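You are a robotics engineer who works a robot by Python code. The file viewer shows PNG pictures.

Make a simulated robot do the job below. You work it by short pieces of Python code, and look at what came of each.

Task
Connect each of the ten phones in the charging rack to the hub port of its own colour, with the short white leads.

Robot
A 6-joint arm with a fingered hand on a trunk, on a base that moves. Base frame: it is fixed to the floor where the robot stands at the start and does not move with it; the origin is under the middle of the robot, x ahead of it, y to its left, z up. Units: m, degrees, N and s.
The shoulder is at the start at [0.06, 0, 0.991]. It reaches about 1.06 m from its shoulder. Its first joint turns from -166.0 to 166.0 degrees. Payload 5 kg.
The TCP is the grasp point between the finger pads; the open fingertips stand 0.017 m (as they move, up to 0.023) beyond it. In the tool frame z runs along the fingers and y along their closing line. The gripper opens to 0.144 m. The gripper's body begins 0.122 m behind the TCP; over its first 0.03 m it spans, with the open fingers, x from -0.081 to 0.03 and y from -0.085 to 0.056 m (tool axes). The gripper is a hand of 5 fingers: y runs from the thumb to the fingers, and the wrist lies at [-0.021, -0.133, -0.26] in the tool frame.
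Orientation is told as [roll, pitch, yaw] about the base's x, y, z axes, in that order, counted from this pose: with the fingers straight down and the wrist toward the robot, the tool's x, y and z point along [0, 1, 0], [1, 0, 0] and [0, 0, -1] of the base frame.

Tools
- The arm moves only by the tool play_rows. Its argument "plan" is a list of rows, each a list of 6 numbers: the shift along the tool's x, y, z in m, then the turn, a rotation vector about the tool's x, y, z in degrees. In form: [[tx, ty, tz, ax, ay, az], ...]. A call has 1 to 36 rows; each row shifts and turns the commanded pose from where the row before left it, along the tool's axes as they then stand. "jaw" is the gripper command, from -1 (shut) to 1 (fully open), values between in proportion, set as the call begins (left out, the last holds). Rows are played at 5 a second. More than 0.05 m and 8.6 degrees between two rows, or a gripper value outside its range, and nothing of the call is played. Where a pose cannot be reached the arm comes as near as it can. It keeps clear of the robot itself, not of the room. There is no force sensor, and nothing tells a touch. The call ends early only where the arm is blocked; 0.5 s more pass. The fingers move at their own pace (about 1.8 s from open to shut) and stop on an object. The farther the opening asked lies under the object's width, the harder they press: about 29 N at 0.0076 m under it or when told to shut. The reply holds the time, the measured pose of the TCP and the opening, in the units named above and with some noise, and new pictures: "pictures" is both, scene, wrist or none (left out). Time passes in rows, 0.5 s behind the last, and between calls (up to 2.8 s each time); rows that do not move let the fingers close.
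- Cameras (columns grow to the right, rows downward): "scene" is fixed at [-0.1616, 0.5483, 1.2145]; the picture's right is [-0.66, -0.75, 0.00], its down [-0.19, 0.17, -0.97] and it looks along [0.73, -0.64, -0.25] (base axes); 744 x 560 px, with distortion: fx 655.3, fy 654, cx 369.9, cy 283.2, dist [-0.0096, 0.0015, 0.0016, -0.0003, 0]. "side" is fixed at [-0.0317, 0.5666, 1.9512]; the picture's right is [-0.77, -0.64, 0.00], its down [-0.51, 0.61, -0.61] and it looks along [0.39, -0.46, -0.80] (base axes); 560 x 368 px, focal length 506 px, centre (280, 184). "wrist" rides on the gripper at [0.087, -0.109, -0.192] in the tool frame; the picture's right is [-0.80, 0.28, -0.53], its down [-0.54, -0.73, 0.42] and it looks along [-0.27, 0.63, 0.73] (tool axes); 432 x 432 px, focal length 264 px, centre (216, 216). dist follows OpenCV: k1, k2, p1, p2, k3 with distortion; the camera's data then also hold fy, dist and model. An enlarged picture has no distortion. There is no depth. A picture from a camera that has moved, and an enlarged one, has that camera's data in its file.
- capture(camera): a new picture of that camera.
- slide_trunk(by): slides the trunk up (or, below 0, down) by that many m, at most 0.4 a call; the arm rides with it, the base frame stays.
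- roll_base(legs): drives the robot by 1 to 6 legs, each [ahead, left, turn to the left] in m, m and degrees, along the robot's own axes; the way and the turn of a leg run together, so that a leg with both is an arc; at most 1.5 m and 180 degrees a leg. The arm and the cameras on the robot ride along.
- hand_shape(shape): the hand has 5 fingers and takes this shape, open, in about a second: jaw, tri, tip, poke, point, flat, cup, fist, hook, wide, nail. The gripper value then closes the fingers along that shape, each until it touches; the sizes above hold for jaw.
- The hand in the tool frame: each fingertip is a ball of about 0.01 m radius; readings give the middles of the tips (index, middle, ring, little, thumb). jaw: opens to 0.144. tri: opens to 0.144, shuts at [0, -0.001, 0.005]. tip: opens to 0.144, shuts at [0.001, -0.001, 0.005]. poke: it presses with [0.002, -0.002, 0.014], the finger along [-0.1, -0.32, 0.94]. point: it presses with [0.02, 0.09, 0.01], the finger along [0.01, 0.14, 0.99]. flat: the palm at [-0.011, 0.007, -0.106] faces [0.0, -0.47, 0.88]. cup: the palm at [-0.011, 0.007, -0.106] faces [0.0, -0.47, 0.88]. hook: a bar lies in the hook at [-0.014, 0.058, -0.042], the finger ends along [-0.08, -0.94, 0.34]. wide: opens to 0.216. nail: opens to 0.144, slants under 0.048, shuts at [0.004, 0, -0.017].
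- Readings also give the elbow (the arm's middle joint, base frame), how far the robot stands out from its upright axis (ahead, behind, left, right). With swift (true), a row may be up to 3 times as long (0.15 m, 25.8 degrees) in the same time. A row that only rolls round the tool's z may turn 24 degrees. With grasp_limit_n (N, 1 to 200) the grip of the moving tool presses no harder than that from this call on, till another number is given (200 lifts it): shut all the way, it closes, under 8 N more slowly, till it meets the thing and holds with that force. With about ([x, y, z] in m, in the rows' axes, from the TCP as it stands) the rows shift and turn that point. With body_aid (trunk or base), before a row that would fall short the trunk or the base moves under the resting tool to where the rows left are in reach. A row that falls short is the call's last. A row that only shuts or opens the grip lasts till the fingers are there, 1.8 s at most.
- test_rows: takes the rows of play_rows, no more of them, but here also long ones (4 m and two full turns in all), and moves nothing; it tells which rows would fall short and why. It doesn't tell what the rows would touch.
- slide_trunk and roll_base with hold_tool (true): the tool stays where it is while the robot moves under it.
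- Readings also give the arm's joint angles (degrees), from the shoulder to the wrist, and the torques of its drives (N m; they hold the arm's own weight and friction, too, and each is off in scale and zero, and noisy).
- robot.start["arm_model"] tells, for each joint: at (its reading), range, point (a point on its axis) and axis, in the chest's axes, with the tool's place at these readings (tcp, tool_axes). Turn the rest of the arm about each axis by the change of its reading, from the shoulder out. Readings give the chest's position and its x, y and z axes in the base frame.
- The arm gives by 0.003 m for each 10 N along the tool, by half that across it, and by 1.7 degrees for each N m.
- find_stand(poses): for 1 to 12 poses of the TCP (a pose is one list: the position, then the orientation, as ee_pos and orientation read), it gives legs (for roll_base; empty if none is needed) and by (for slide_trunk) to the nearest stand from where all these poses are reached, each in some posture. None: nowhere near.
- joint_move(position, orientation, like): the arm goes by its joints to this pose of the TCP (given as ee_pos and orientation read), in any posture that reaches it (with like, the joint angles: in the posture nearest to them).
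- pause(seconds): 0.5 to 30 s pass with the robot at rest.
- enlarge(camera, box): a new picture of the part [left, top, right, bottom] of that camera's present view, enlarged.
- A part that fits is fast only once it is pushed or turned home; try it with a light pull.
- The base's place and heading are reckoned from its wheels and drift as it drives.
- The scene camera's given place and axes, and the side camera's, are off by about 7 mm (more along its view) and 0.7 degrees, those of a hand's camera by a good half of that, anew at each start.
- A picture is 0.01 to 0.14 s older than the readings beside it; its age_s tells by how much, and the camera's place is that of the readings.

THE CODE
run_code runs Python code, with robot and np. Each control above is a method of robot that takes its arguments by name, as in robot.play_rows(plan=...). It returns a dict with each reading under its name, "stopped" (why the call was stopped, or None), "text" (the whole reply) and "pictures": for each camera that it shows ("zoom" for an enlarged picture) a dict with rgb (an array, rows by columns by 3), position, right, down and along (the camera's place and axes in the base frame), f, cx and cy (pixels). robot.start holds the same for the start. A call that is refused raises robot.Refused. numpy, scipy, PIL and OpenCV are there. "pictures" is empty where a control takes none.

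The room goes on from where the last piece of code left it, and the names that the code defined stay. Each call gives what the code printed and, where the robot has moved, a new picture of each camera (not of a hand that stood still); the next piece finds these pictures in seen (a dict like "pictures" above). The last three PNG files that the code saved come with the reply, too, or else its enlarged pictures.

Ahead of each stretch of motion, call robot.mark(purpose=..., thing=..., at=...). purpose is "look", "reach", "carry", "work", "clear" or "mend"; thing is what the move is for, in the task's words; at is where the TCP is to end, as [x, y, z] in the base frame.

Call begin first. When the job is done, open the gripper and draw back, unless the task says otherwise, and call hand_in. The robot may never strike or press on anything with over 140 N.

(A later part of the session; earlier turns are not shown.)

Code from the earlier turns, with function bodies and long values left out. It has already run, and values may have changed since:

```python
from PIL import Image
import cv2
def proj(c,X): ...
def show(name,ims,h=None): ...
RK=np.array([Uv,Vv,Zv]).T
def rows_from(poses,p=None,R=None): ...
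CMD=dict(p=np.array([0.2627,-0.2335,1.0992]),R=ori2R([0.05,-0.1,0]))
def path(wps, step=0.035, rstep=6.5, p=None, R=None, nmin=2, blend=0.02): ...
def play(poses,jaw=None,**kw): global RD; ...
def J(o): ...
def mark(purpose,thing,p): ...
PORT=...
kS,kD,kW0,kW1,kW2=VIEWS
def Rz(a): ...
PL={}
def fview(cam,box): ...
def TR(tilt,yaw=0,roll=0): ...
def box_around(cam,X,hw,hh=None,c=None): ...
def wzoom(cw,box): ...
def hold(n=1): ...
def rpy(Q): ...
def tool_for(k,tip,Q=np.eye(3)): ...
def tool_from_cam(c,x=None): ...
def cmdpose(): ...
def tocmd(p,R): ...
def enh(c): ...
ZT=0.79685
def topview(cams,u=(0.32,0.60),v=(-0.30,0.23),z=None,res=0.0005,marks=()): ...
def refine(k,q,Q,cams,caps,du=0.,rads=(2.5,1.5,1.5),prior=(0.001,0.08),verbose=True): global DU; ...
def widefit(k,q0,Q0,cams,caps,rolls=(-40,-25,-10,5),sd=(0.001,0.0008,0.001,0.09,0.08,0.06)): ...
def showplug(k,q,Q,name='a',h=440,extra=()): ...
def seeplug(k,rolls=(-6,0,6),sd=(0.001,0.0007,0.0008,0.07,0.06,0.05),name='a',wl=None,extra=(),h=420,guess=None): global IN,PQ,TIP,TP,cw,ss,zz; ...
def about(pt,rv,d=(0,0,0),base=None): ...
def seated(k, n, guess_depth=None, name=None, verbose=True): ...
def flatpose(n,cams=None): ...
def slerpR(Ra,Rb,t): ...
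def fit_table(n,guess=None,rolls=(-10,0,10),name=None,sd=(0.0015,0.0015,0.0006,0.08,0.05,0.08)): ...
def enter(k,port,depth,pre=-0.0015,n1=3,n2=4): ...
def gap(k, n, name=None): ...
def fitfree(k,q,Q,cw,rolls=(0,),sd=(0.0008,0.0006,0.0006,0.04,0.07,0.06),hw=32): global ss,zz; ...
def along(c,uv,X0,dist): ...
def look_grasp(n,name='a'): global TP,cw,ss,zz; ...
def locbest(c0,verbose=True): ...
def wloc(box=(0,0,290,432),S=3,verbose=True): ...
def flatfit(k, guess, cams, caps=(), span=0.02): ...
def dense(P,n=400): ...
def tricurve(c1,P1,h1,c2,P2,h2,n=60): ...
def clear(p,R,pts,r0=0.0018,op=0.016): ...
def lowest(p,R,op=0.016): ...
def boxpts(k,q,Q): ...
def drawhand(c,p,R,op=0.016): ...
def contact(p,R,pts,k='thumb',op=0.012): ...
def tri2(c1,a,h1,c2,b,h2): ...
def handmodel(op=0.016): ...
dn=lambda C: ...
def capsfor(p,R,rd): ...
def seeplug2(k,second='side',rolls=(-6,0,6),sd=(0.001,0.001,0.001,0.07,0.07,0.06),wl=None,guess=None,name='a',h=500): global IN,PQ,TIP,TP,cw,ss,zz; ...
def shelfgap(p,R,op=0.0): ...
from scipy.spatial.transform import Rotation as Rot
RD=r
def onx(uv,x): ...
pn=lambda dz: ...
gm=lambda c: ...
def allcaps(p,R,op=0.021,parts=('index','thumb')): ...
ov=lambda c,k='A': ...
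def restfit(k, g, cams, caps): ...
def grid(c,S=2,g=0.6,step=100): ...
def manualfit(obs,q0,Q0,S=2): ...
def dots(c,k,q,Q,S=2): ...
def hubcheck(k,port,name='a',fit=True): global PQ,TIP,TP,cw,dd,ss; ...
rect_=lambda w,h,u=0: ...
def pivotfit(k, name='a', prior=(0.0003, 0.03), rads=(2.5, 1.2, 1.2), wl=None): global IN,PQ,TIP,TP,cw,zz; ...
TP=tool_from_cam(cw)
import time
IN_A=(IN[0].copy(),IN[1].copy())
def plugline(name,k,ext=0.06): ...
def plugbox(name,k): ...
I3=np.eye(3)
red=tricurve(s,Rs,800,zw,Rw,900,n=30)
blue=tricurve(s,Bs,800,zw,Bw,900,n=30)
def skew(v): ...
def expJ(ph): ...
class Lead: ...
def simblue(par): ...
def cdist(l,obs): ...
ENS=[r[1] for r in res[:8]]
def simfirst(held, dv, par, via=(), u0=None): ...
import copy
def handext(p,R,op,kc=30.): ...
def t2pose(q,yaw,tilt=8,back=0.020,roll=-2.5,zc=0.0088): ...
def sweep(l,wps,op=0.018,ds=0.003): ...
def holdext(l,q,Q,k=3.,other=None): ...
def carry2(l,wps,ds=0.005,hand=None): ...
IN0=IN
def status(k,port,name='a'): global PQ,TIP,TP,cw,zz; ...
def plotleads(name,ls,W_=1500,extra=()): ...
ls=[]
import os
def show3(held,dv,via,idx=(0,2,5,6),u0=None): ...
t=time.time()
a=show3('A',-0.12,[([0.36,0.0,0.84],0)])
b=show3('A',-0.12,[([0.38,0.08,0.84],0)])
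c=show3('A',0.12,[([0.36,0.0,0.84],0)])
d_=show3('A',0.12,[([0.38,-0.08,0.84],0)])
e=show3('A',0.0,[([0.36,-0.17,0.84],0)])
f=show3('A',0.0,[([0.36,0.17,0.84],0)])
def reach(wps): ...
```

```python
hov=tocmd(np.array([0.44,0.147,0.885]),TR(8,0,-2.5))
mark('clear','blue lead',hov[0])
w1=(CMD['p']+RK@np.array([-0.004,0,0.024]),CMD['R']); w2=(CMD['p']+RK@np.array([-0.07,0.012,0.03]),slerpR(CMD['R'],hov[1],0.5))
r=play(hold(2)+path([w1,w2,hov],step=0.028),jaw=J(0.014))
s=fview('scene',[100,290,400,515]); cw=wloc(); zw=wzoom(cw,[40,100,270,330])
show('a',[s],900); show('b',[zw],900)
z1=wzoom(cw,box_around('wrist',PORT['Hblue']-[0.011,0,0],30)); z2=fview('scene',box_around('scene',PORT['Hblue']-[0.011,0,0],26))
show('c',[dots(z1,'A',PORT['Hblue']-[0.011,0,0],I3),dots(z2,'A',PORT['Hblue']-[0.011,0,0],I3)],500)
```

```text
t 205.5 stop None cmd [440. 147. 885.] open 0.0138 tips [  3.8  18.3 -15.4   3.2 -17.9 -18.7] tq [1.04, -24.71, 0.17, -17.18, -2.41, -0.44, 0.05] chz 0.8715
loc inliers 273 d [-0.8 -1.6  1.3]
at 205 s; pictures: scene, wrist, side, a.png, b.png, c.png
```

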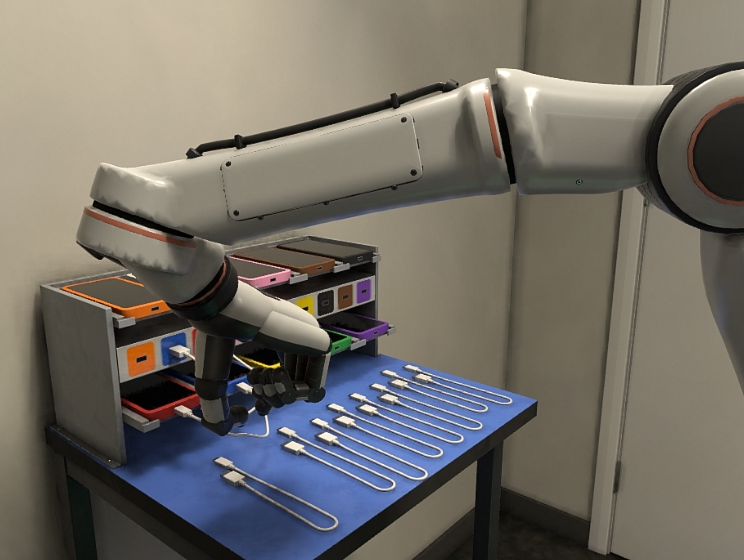

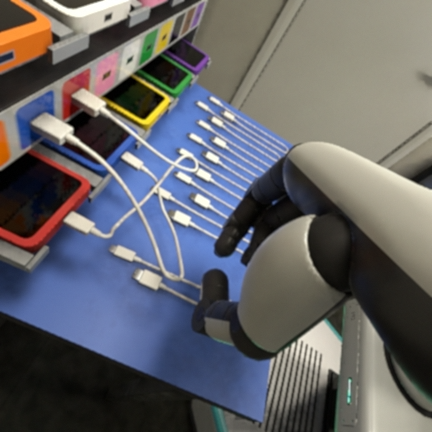

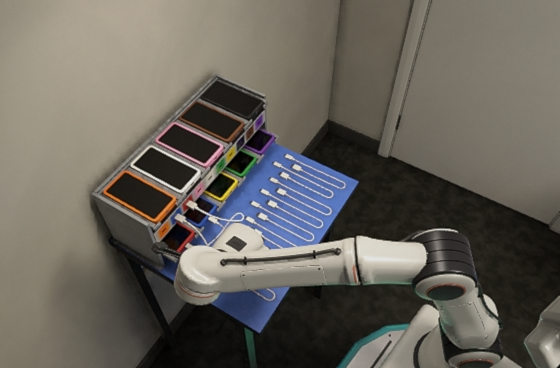

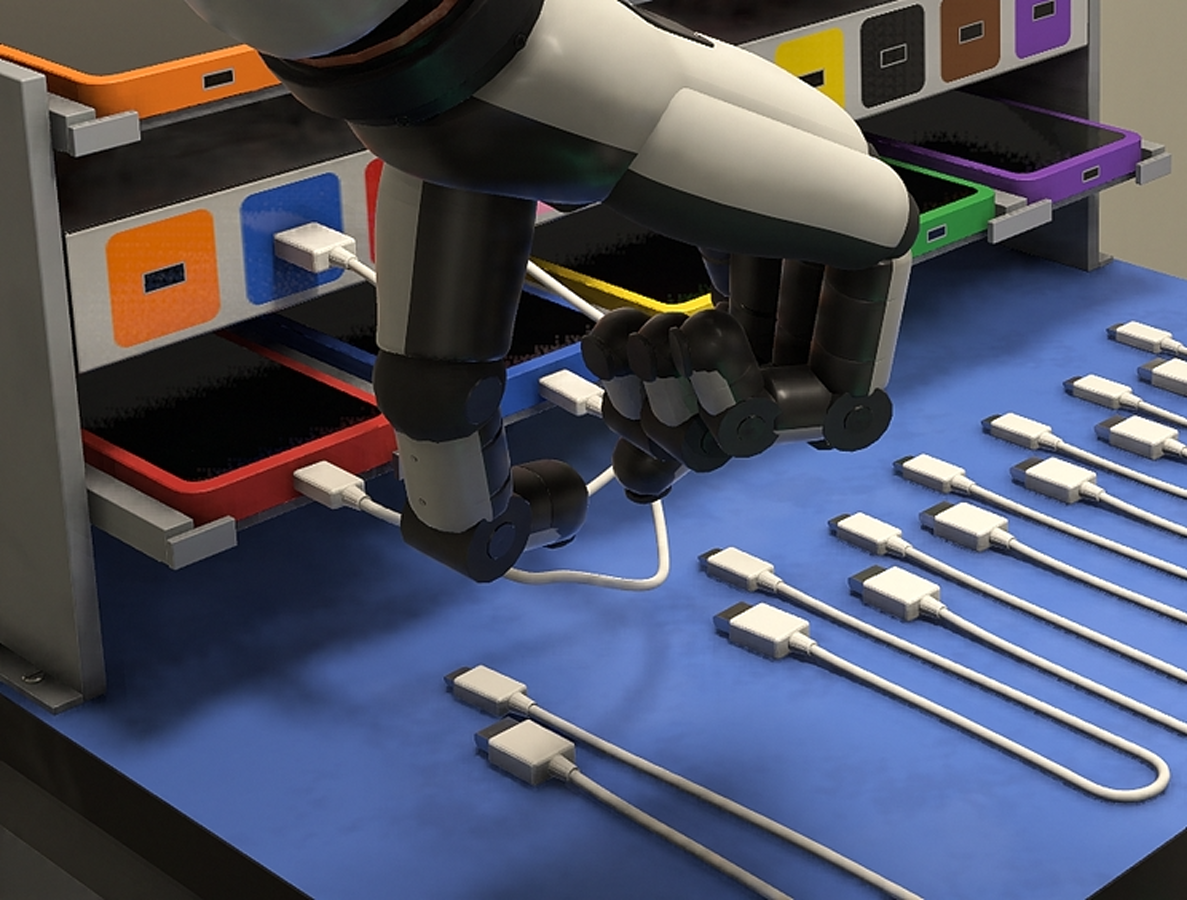

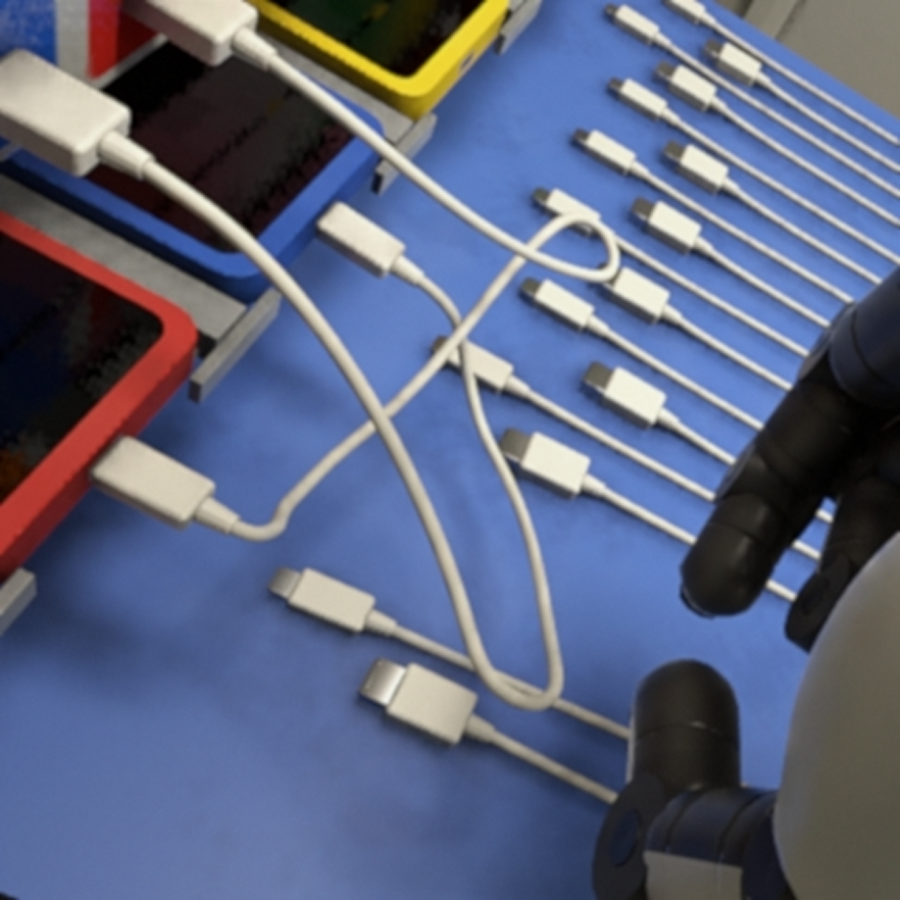

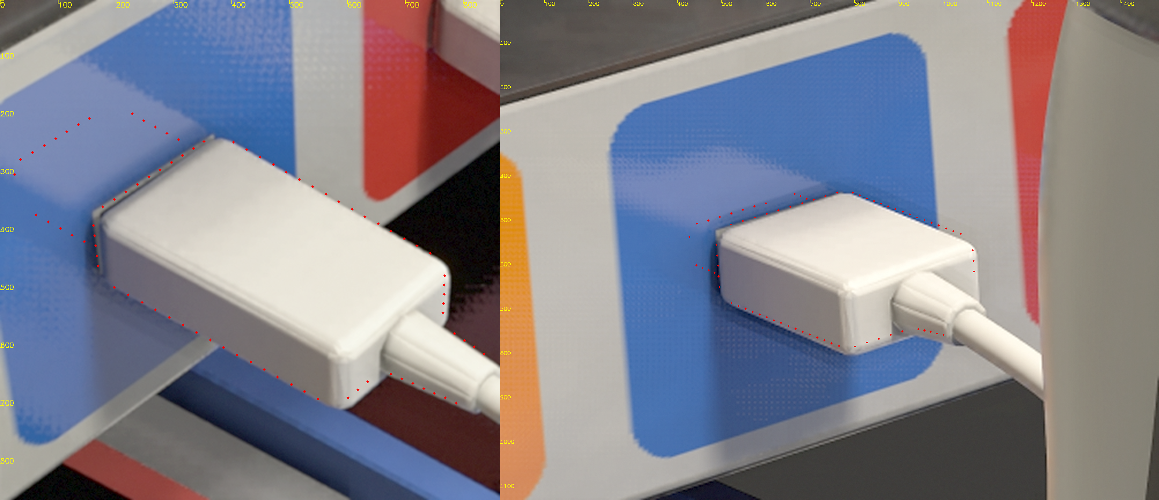

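```python
b0=robot.start['pictures']['scene']; sc0=dict(kS,f=b0['f'],cx=b0['cx'],cy=b0['cy'],rgb=b0['rgb'])
Bs=[(194,359),(205,375),(214,397),(216,418),(219,429),(230,434),(250,434),(266,436),(269,428),(266,412),(260,398),(252,390)]
Bw=[(150,165),(210,212),(270,265),(330,340),(380,415),(425,505),(455,585),(478,660),(505,692),(540,703),(556,680),(545,600),(520,505),(480,420),(462,335),(445,300),(420,278)]
blue2=tricurve(zw,Bw,900,sc0,Bs,560,n=30); print(np.round(blue2*1000).astype(int).tolist()); print('len',np.linalg.norm(np.diff(blue2,axis=0),axis=1).sum())
p,R=tool_from_cam(cw); print('tool-cmd',np.round((p-cmdpose()[0])*1e3,2))
for nm in ('A1','C1'):
    qq=np.r_[PL[nm][:2],ZT+.004]; zz=wzoom(cw,box_around('wrist',qq,36)); ss=fview('scene',box_around('scene',qq,34))
    PL[nm]=flatfit(nm[0],PL[nm],[zz,ss],span=0.004)
show('a',topview([s,zw],u=(0.33,0.56),v=(0.0,0.22),z=ZT+0.002,res=0.0004))
```

```text
[[591, 115, 913], [581, 119, 917], [572, 123, 920], [564, 128, 923], [556, 132, 924], [549, 135, 924], [542, 137, 922], [536, 139, 919], [529, 140, 914], [523, 141, 909], [517, 143, 903], [510, 145, 898], [504, 149, 894], [498, 153, 890], [492, 157, 885], [486, 161, 880], [478, 164, 876], [469, 163, 872], [464, 154, 869], [466, 142, 864], [472, 130, 857], [477, 115, 847], [483, 98, 836], [491, 85, 830], [501, 74, 827], [511, 64, 827], [518, 59, 834], [525, 57, 846], [534, 54, 854], [545, 51, 855]]
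len 0.32375468624403886
tool-cmd [ 1.25 -0.51  0.53]
flat [483.2 143.1] 0.4 75.1
flat [521.9 128.1] 3.5 68.3
at 205 s; pictures: a.png
```

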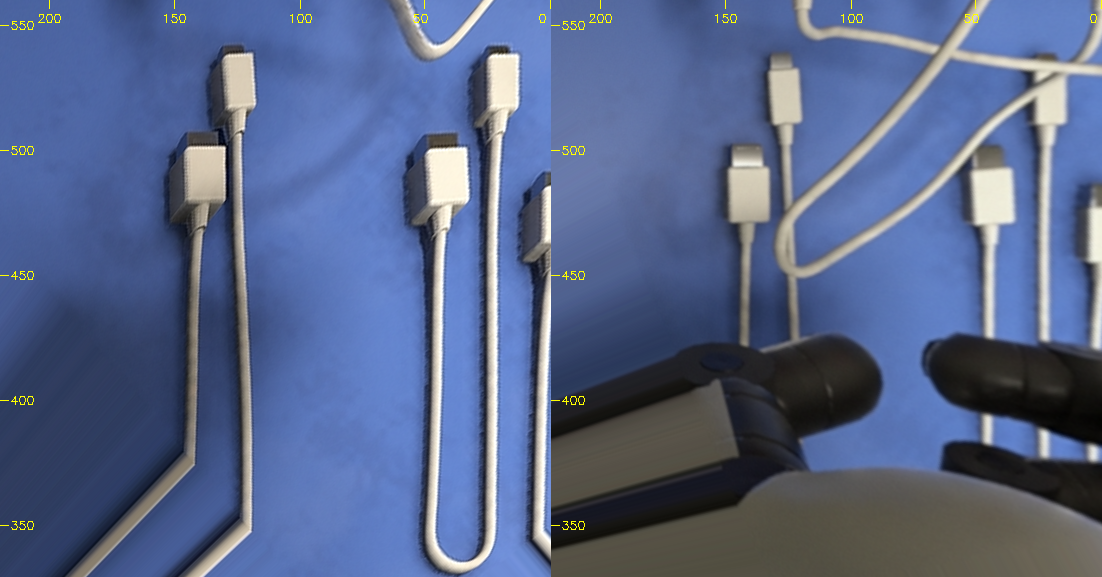

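```python
HL=[]
for i in range(8):
    l=Lead('A',[0.4825,0.0,ZT+.004],0,ENS[i]); l.go([([0.485,0,0.822],0),([0.41,0,0.86],0),([0.39,0,1.15],0)],ds=0.01); HL.append(l)
def lay(l0,wps): return copy.deepcopy(l0).go(wps,ds=0.008)
ls=[]
for l0 in HL:
    drop=l0.X[:,2].min()-ZT; z0=1.15-drop; u0=0.39+(0.37-l0.X[-4:,0].mean())
    L=z0-ZT
    l=lay(l0,[([u0,0,z0],0),([u0+0.07,0,z0-0.025],0),([u0+0.14,0,z0-0.085],0),([0.583,0,0.925],0),([0.605,0,0.925],0)]); ls.append(l); print(round(z0,3),round(u0,3),l.info())
plotleads('a',ls)
```

```text
1.112 0.404 ([379, 5, 802], [82.8, -2.0, 145.6], 'apex', [395, -5, 802])
1.117 0.401 ([380, 6, 802], [90.9, 0.1, 161.2], 'apex', [398, 0, 802])
1.085 0.406 ([379, -18, 808], [-151.6, 39.3, 173.4], 'apex', [394, -19, 820])
1.041 0.408 ([383, -16, 810], [-145.8, 46.2, -177.3], 'apex', [396, -15, 824])
1.119 0.399 ([375, -11, 801], [18.6, -1.4, -157.9], 'apex', [393, -3, 801])
1.037 0.422 ([402, -11, 807], [176.1, 34.6, 173.3], 'apex', [417, -13, 818])
1.124 0.391 ([387, -8, 803], [72.1, -1.2, -177.0], 'apex', [406, -7, 802])
1.126 0.391 ([387, -11, 802], [86.0, -1.5, -168.7], 'apex', [406, -7, 802])
at 205 s; pictures: a.png
```

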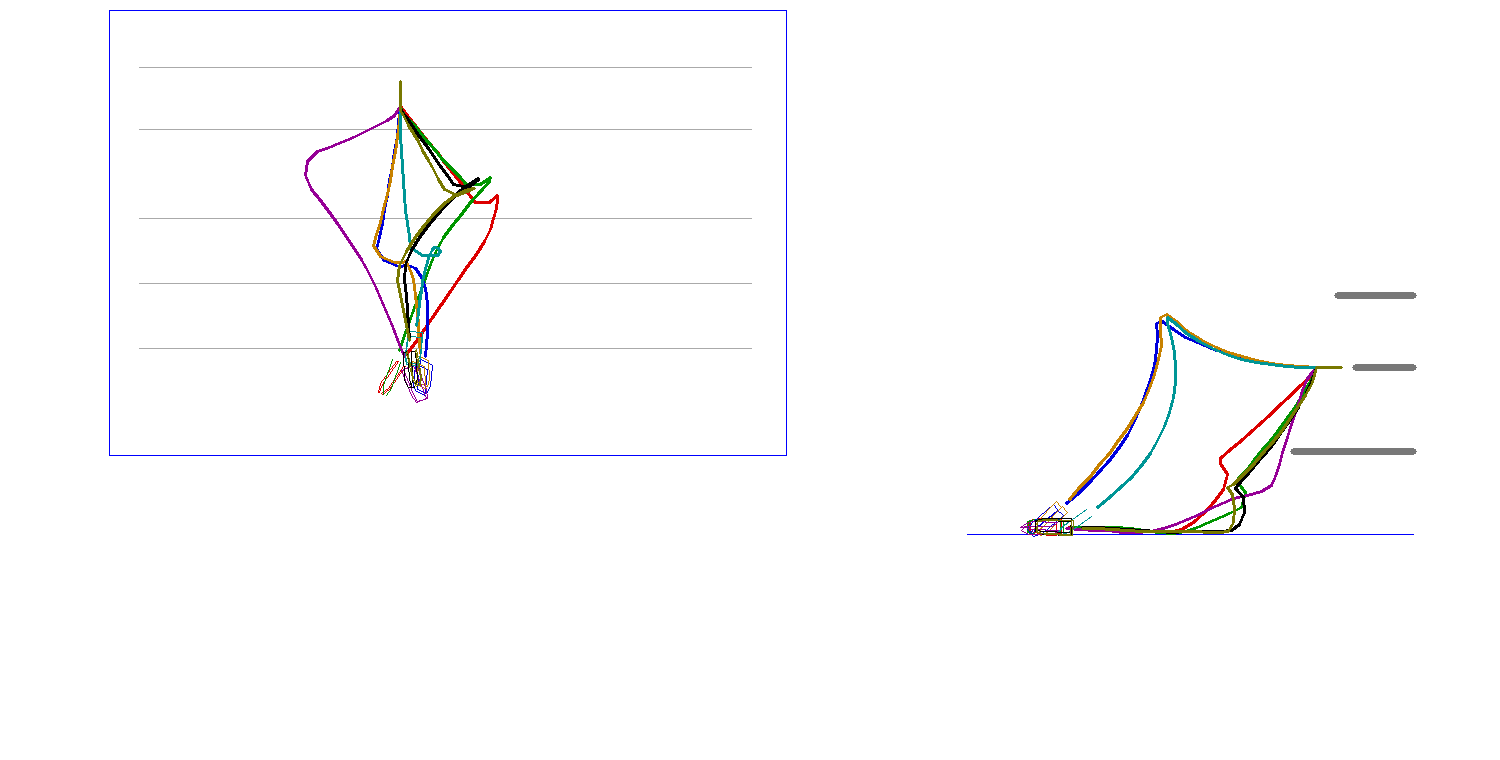

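```python
k='A'; q=np.r_[PL['A1'][:2],0]
g,R=t2pose(q+[0,0.0062,0],0.5,8,back=0.021)
print(clear(g,R,blue2,op=0.014))
mark('reach','orange lead, hub plug',tocmd(g,R)[0])
r=play(path([tocmd(g+[-0.025,0,0.035],R),tocmd(g+[0,0.001,0.009],R)],step=0.022,blend=0.012))
cw=wloc(); p,R_=tool_from_cam(cw); print('tool-cmd',np.round((p-cmdpose()[0])*1e3,2))
f=np.array(RD['fingertips']); print('balls',np.round((p+R_@f[0])*1e3,1),np.round((p+R_@f[4])*1e3,1))
qq=np.r_[PL['A1'][:2],ZT+.004]; zz=wzoom(cw,box_around('wrist',qq-[0.012,0,0],45)); ss=fview('scene',box_around('scene',qq-[0.012,0,0],45))
show('a',[enh(zz),ss],600)
```

```text
{'index': 8.4, 'thumb': 20.9, 'middle': 16.5, 'ring': 38.1, 'little': 56.8, 'palm': 28.6}
t 206.9 stop None cmd [460.8 148.8 797.3] open 0.0138 tips [  3.8  18.3 -15.4   3.2 -17.9 -18.7] tq [1.25, -27.31, 0.19, -16.14, -2.15, 0.02, -0.05] chz 0.8715
loc inliers 89 d [-0.6 -0.5  2.1]
tool-cmd [ 0.26 -0.5   0.52]
balls [462.9 130.7 814.4] [461.7 167.  816. ]
at 207 s; pictures: scene, wrist, side, a.png
```

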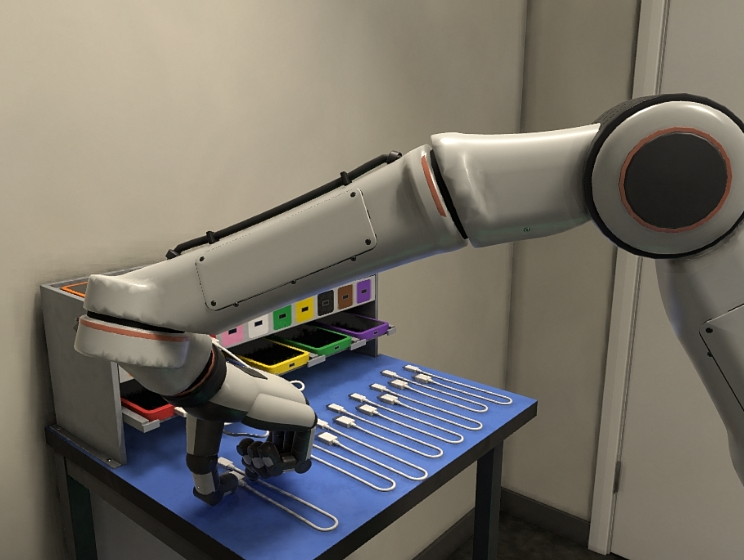

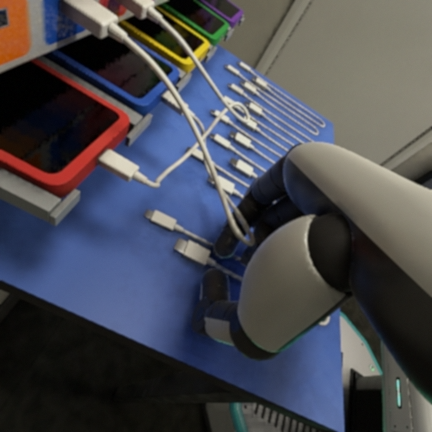

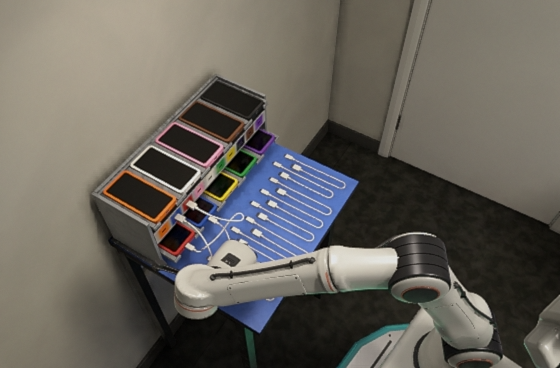

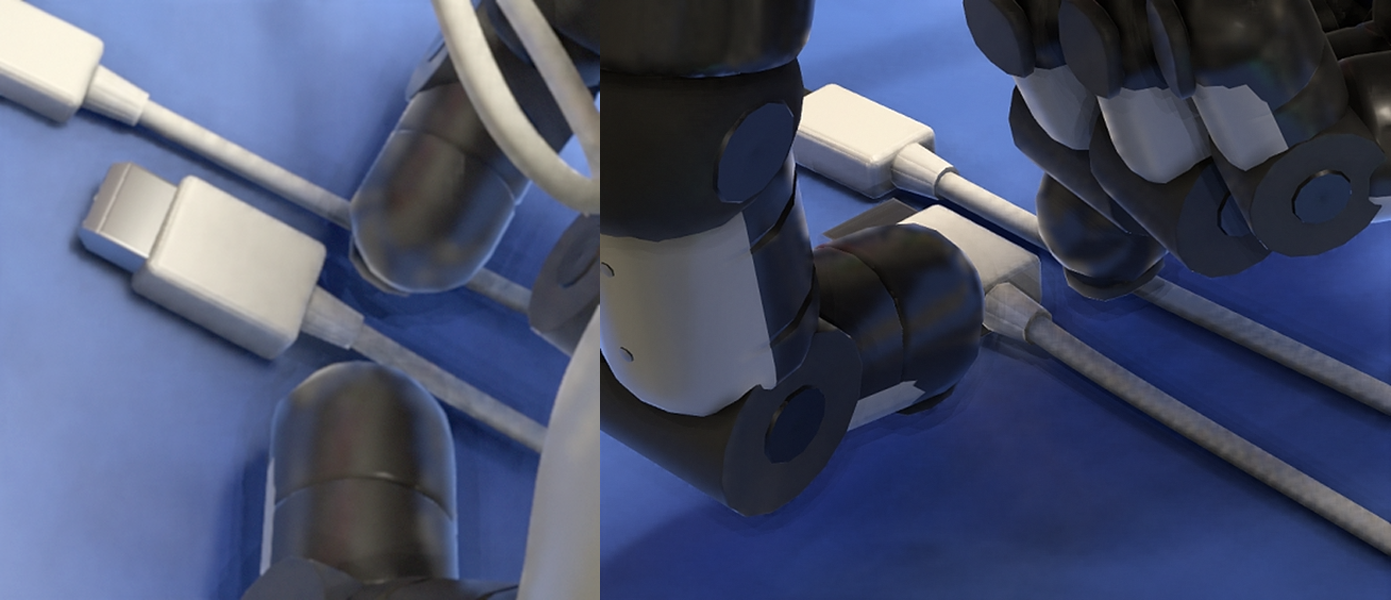

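```python
g=g+[0,0.001,0]
r=play(path([tocmd(g,R)],nmin=3))
r=play(hold(2),jaw=-1,grasp_limit_n=10)
mark('carry','orange lead, hub plug',tocmd(*tool_for('A',PORT['Horange']))[0])
r=play(path([tocmd(g+[-0.002,0,0.012],R),tocmd(g+[-0.055,0.008,0.035],TR(13,-3,-1.5)),tocmd(g+[-0.075,0.015,0.09],TR(15,-6,0))],step=0.018,blend=0.008))
IN=(np.mean([IN_A[0],IN0[0]],0),IN0[1]); IN_A=IN
IN=pivotfit('A',wl=wloc((0,0,330,432)))
s=fview('scene',[120,300,440,541]); show('b',[s],800)
```

```text
t 207.7 stop None cmd [460.8 148.8 788.3] open 0.0144 tips [  3.6  17.8 -16.1   3.2 -17.9 -18.7] tq [-0.29, -23.58, 0.07, -14.82, -1.75, -0.26, 0.03] chz 0.8717
t 209.2 stop None cmd [460.8 148.8 788.3] open 0.0012 tips [  3.2  16.1 -16.1   3.1  -5.4 -18.1] tq [0.47, -24.46, 0.16, -14.3, -1.5, 0.27, -0.07] chz 0.8715
t 211.3 stop None cmd [385.8 163.8 878.3] open 0.0 tips [  4.8  14.1 -16.7   3.1  -5.4 -18.1] tq [1.12, -21.19, -0.05, -16.58, -2.49, -0.08, -0.06] chz 0.8715
loc inliers 187 d [ 0.3 -1.1  1.3]
slide -0.04 side -0.43 pivot 1.0 roll -0.0 n 19 med 0.04 n dir [ 0.01 -0.89  0.46] tip [429.35 165.93 891.85] [ 1.3 -0.8 -0.2] tool-cmd [1.95 0.48 0.74]
at 211 s; pictures: scene, wrist, side, a.png, b.png
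```

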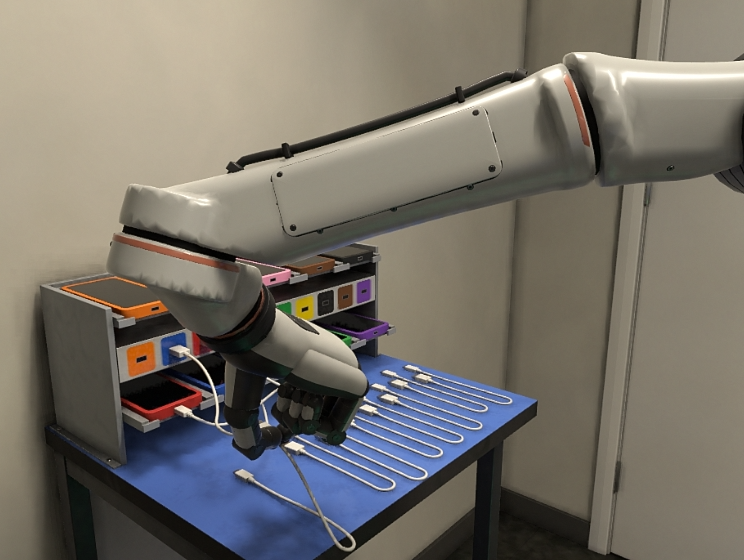

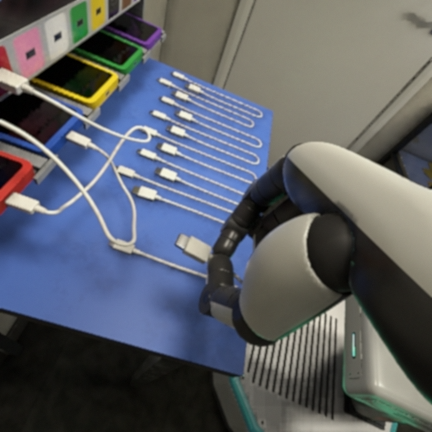

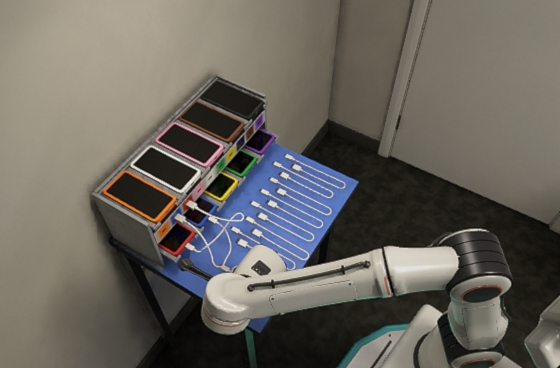

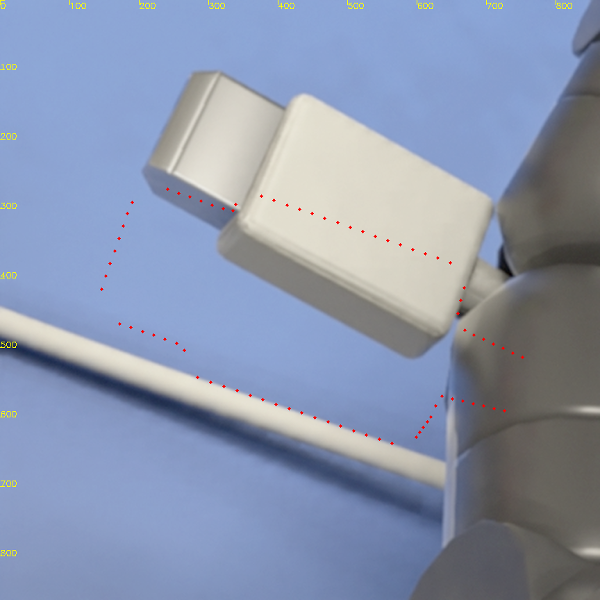

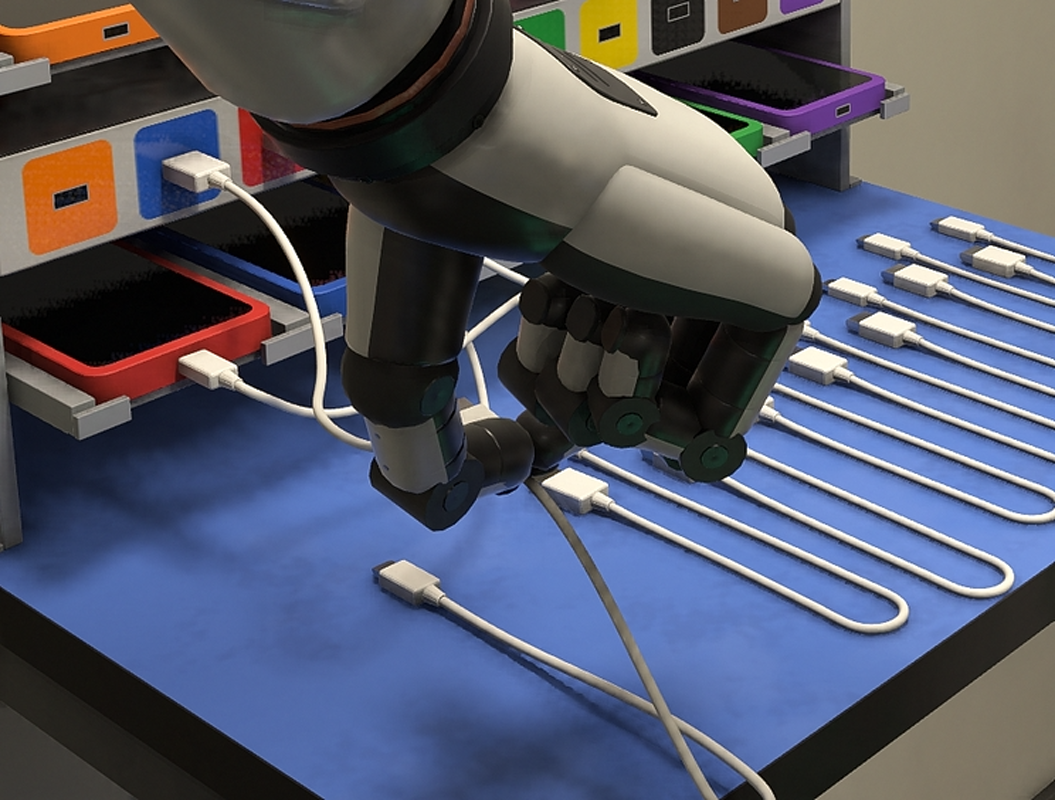

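```python
s=fview('scene',[200,400,400,551]); show('a',[grid(s,1)],None)
p,R=TP; f=np.array(RD['fingertips'])
q0=p+R@(IN_A[0]+[0,0.008,0]); Q0=R@IN_A[1]@Rz(np.radians(-13))
zz=wzoom(cw,box_around('wrist',q0,32)); q,Q=widefit('A',q0,Q0,[zz],capsfor(p,R,RD),rolls=(0,),sd=(0.001,0.0015,0.0005,0.03,0.02,0.1))
show('b',[dots(zz,'A',q,Q)],500); IN=(R.T@(q-p),R.T@Q); print(np.round(IN[0]*1e3,2),rpy(TR(15)@IN[1])); qA1=(q,Q)
qq=np.array([0.478,0.135,ZT+.004]); z2=wzoom(cw,box_around('wrist',qq,36)); ss=fview('scene',box_around('scene',qq,34))
x=flatfit('C',[0.478,0.135,0.1],[z2,ss],span=0.025); qC,QC=restfit('C',[x[0],x[1],x[2],0,0],[z2,ss],()); show('c',[dots(z2,'C',qC,QC),dots(ss,'C',qC,QC)],500); print(s['rgb'].shape)
```

```text
[409.09 155.87 891.54] [ 0.5 -4.  -8.8] 19.5 -0.03
  ref [409.08 155.55 890.99] [ 1.1 -8.7 -6.4] du 0.0 n [68] med 0.08 sd [0.05 0.18 0.33 0.75 0.59 0.37]
[24.45  6.51 -5.88] [ 1.1 -8.9 -0.5]
flat [480.4 130.7] -2.2 68.8
rest [480.3 131.1 800.4] [ 0.3  0.8 -2. ] 65.3
(564, 744, 3)
at 211 s; pictures: a.png, b.png, c.png
```

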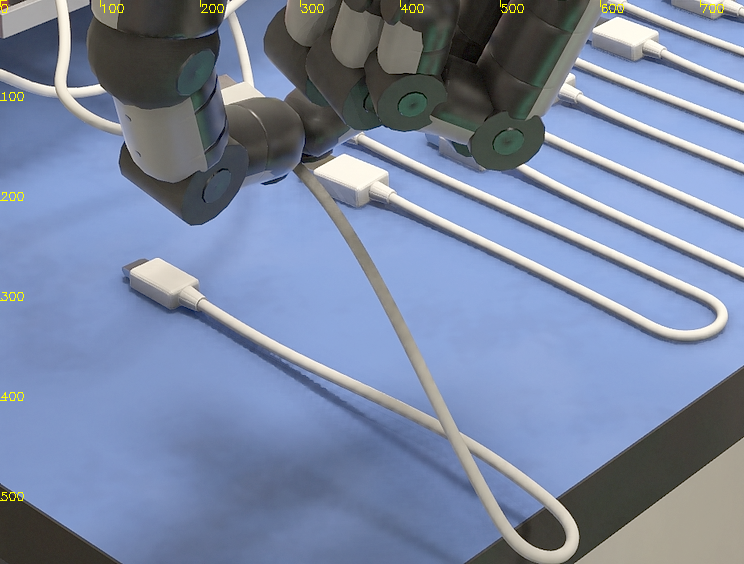

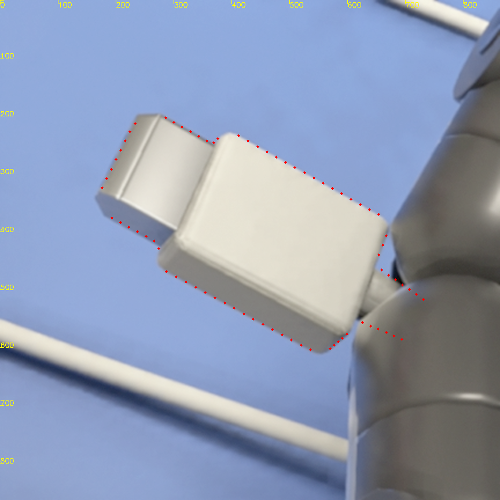

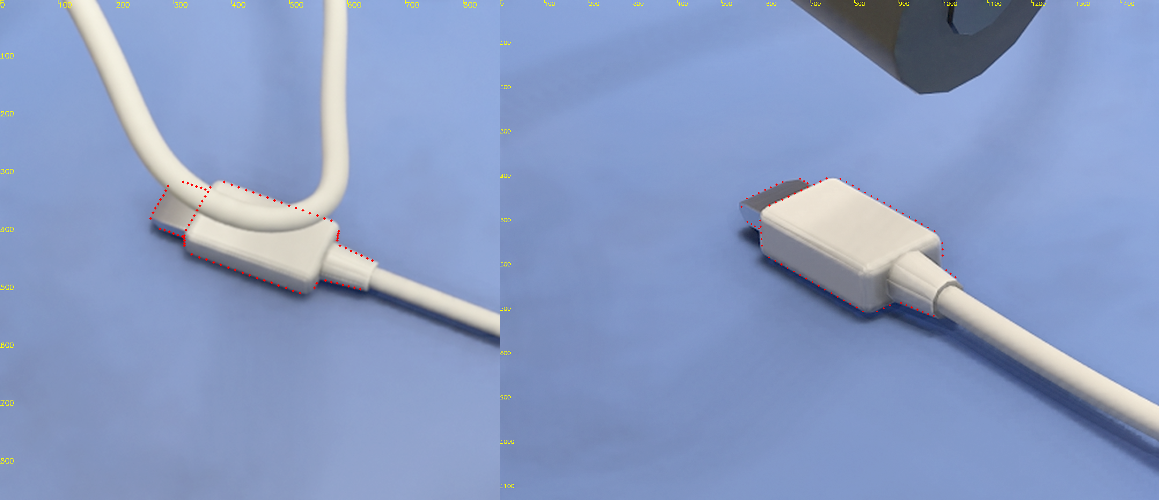

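```python
from scipy.spatial import cKDTree
O1=dense([(300,168),(325,198),(355,245),(385,300),(415,360),(445,420),(475,480),(500,525),(525,550),(550,557),(570,543),(565,515),(540,492),(490,458),(440,428),(370,393),(300,361),(250,335),(205,305)],60); sO1=dict(s)
def d2(l,c,O):
    uv=proj(c,dense(l.xs,300)); sc=np.linalg.norm(l.xs.mean(0)-c['p'])/c['f']*1e3
    return np.sqrt(np.mean(cKDTree(uv).query(O)[0]**2))*sc
def sim1(par):
    l=Lead('A',[0.4832,0.1431,ZT+.004],0.4,par,wid=0.021)
    return l.go([([0.483,0.1435,0.812],-1),([0.431,0.148,0.835],-3),([0.409,0.1555,0.891],Rot.from_euler('xyz',[0,-3,-6],degrees=True).as_matrix())],ds=0.008)
def x2par(x):
    EI=np.exp(x[0]); My=np.exp(x[2]); m=np.exp(x[4])
    return dict(EI=EI,GJ=EI*np.exp(x[1]),My=My,Mt=My*np.exp(x[3]),mA=m,mC=m*np.exp(min(x[5],0)),mu=np.clip(x[6],.2,1.3),hard=EI*max(x[7],0))
def cost0(par):
    l=simblue(par); e=rpy(l.fQ); sc=np.sum(((l.fq[:2]-[.5201,.0971])/.003)**2)+((e[2]-21.8)/3)**2+(cdist(l,blue)/3)**2+(e[0]/3)**2+(e[1]/2)**2
    l=sim1(par); e=rpy(l.fQ); c=d2(l,sO1,O1)
    return sc+np.sum(((l.fq[:2]-[.4803,.1311])/.005)**2)+((e[2]+2)/4)**2+((e[1]-.8)/2)**2+(e[0]/4)**2+(c/1.5)**2,(l.info(),round(c,1))
def cem(cost,mu,sd,T,pop=None,seed=0):
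    rs=np.random.RandomState(seed); pop=pop or []; t=time.time()
    while time.time()-t<T:
        if len(pop)<25: x=mu+sd*rs.randn(len(mu))
        else:
            pop.sort(key=lambda r:r[0]); E=np.array([r[1] for r in pop[:12]]); i=rs.randint(6); a,b=rs.choice(12,2,replace=False)
            x=E[i]+0.6*(E[a]-E[b])+0.12*sd*rs.randn(len(mu))
        try: c,inf=cost(x2par(x))
        except Exception as e: continue
        pop.append((c,x,inf))
    pop.sort(key=lambda r:r[0]); print(len(pop))
    for r in pop[:8]: print(round(r[0],1),{k:float('%.2g'%v) for k,v in x2par(r[1]).items()},r[2])
    return pop
mu0=np.array([np.log(2.5e-4),-.3,np.log(2e-3),-.2,np.log(.05),-.4,.6,.05]); sd0=np.array([.7,.4,.7,.5,.4,.2,.2,.12])
POP=cem(cost0,mu0,sd0,100)
```

```text
270
7.4 {'EI': 0.00027, 'GJ': 0.00013, 'My': 0.0018, 'Mt': 0.0013, 'mA': 0.05, 'mC': 0.024, 'mu': 0.48, 'hard': 0.0} (([480, 127, 800], [2.5, 0.9, -5.4], 'apex', [295, 155, 806]), np.float64(1.7))
7.4 {'EI': 0.00023, 'GJ': 0.00012, 'My': 0.0016, 'Mt': 0.0012, 'mA': 0.053, 'mC': 0.027, 'mu': 0.43, 'hard': 0.0} (([481, 127, 800], [2.0, 0.4, -5.1], 'apex', [296, 155, 805]), np.float64(1.6))
7.5 {'EI': 0.00026, 'GJ': 0.00013, 'My': 0.0015, 'Mt': 0.0012, 'mA': 0.057, 'mC': 0.027, 'mu': 0.42, 'hard': 0.0} (([481, 127, 800], [1.9, 0.4, -5.0], 'apex', [296, 154, 805]), np.float64(1.7))
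7.5 {'EI': 0.00022, 'GJ': 0.00011, 'My': 0.0019, 'Mt': 0.0014, 'mA': 0.052, 'mC': 0.027, 'mu': 0.44, 'hard': 0.0} (([480, 127, 800], [2.9, 1.0, -5.4], 'apex', [295, 156, 806]), np.float64(1.6))
7.6 {'EI': 0.00027, 'GJ': 0.00015, 'My': 0.0018, 'Mt': 0.0012, 'mA': 0.056, 'mC': 0.026, 'mu': 0.44, 'hard': 0.0} (([480, 127, 800], [2.6, 0.8, -5.4], 'apex', [295, 155, 806]), np.float64(1.6))
7.6 {'EI': 0.00022, 'GJ': 0.00011, 'My': 0.0014, 'Mt': 0.0012, 'mA': 0.053, 'mC': 0.026, 'mu': 0.44, 'hard': 0.0} (([482, 127, 800], [1.9, 0.4, -4.6], 'apex', [297, 154, 804]), np.float64(1.6))
7.6 {'EI': 0.0002, 'GJ': 0.00011, 'My': 0.0016, 'Mt': 0.0012, 'mA': 0.054, 'mC': 0.029, 'mu': 0.42, 'hard': 0.0} (([482, 126, 800], [1.8, 0.2, -4.6], 'apex', [297, 154, 804]), np.float64(1.6))
7.6 {'EI': 0.00021, 'GJ': 0.00012, 'My': 0.0018, 'Mt': 0.0014, 'mA': 0.056, 'mC': 0.03, 'mu': 0.39, 'hard': 0.0} (([481, 126, 800], [3.0, 1.0, -5.0], 'apex', [296, 155, 805]), np.float64(1.5))
at 211 s; pictures: none, as the robot has not moved
```

```python
ENS=[x2par(POP[i][1]) for i in (0,2,6)]+[x2par(r[1]) for r in POP if r[0]<12][-3:]
print([{k:float('%.2g'%v) for k,v in e.items()} for e in ENS[3:]])
S1=[sim1(p) for p in ENS]
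HL=[copy.deepcopy(l).go([([0.39,0.16,1.13],0)],ds=0.01) for l in S1]
for l in HL: print(l.info())
plotleads('a',HL)
ls=[]
for l0 in HL:
    drop=l0.X[:,2].min()-ZT; z0=1.13-drop; u0=0.39+(0.36-l0.X[-4:,0].mean())
    l=lay(l0,[([u0,.16,z0],0),([u0+0.07,.165,z0-0.025],0),([u0+0.14,.17,z0-0.085],0),([0.583,.1716,0.925],0),([0.605,.1716,0.925],0)]); ls.append(l); print(round(z0,3),round(u0,3),l.info())
plotleads('b',ls,extra=[blue2,red])
```

```text
[{'EI': 0.0002, 'GJ': 9.6e-05, 'My': 0.0015, 'Mt': 0.0014, 'mA': 0.045, 'mC': 0.024, 'mu': 0.46, 'hard': 0.0}, {'EI': 0.0002, 'GJ': 0.00011, 'My': 0.0017, 'Mt': 0.0015, 'mA': 0.049, 'mC': 0.028, 'mu': 0.47, 'hard': 0.0}, {'EI': 0.00022, 'GJ': 0.00012, 'My': 0.0015, 'Mt': 0.0014, 'mA': 0.051, 'mC': 0.025, 'mu': 0.44, 'hard': 0.0}]
([364, 170, 833], [25.0, 80.3, 48.6], 'apex', [327, 140, 1014])
([369, 167, 827], [21.5, 82.5, 46.7], 'apex', [337, 142, 1010])
([367, 165, 827], [18.6, 83.7, 45.2], 'apex', [336, 141, 1011])
([371, 163, 832], [17.7, 82.0, 33.1], 'apex', [328, 143, 1013])
([365, 165, 833], [19.4, 82.7, 41.4], 'apex', [326, 140, 1014])
([371, 162, 832], [21.4, 82.1, 30.2], 'apex', [326, 145, 1013])
1.111 0.384 ([376, 167, 802], [82.4, -2.7, 165.1], 'apex', [394, 162, 801])
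1.117 0.379 ([379, 161, 803], [69.3, -0.8, 169.4], 'apex', [398, 158, 803])
1.117 0.381 ([380, 162, 803], [75.5, -2.0, 173.2], 'apex', [399, 159, 802])
1.112 0.377 ([382, 158, 803], [63.7, -1.7, 173.8], 'apex', [400, 156, 802])
1.111 0.383 ([378, 161, 803], [71.8, -2.6, 172.8], 'apex', [397, 159, 802])
1.112 0.377 ([381, 156, 803], [74.8, -1.4, 171.2], 'apex', [400, 154, 802])
at 211 s; pictures: a.png, b.png
```

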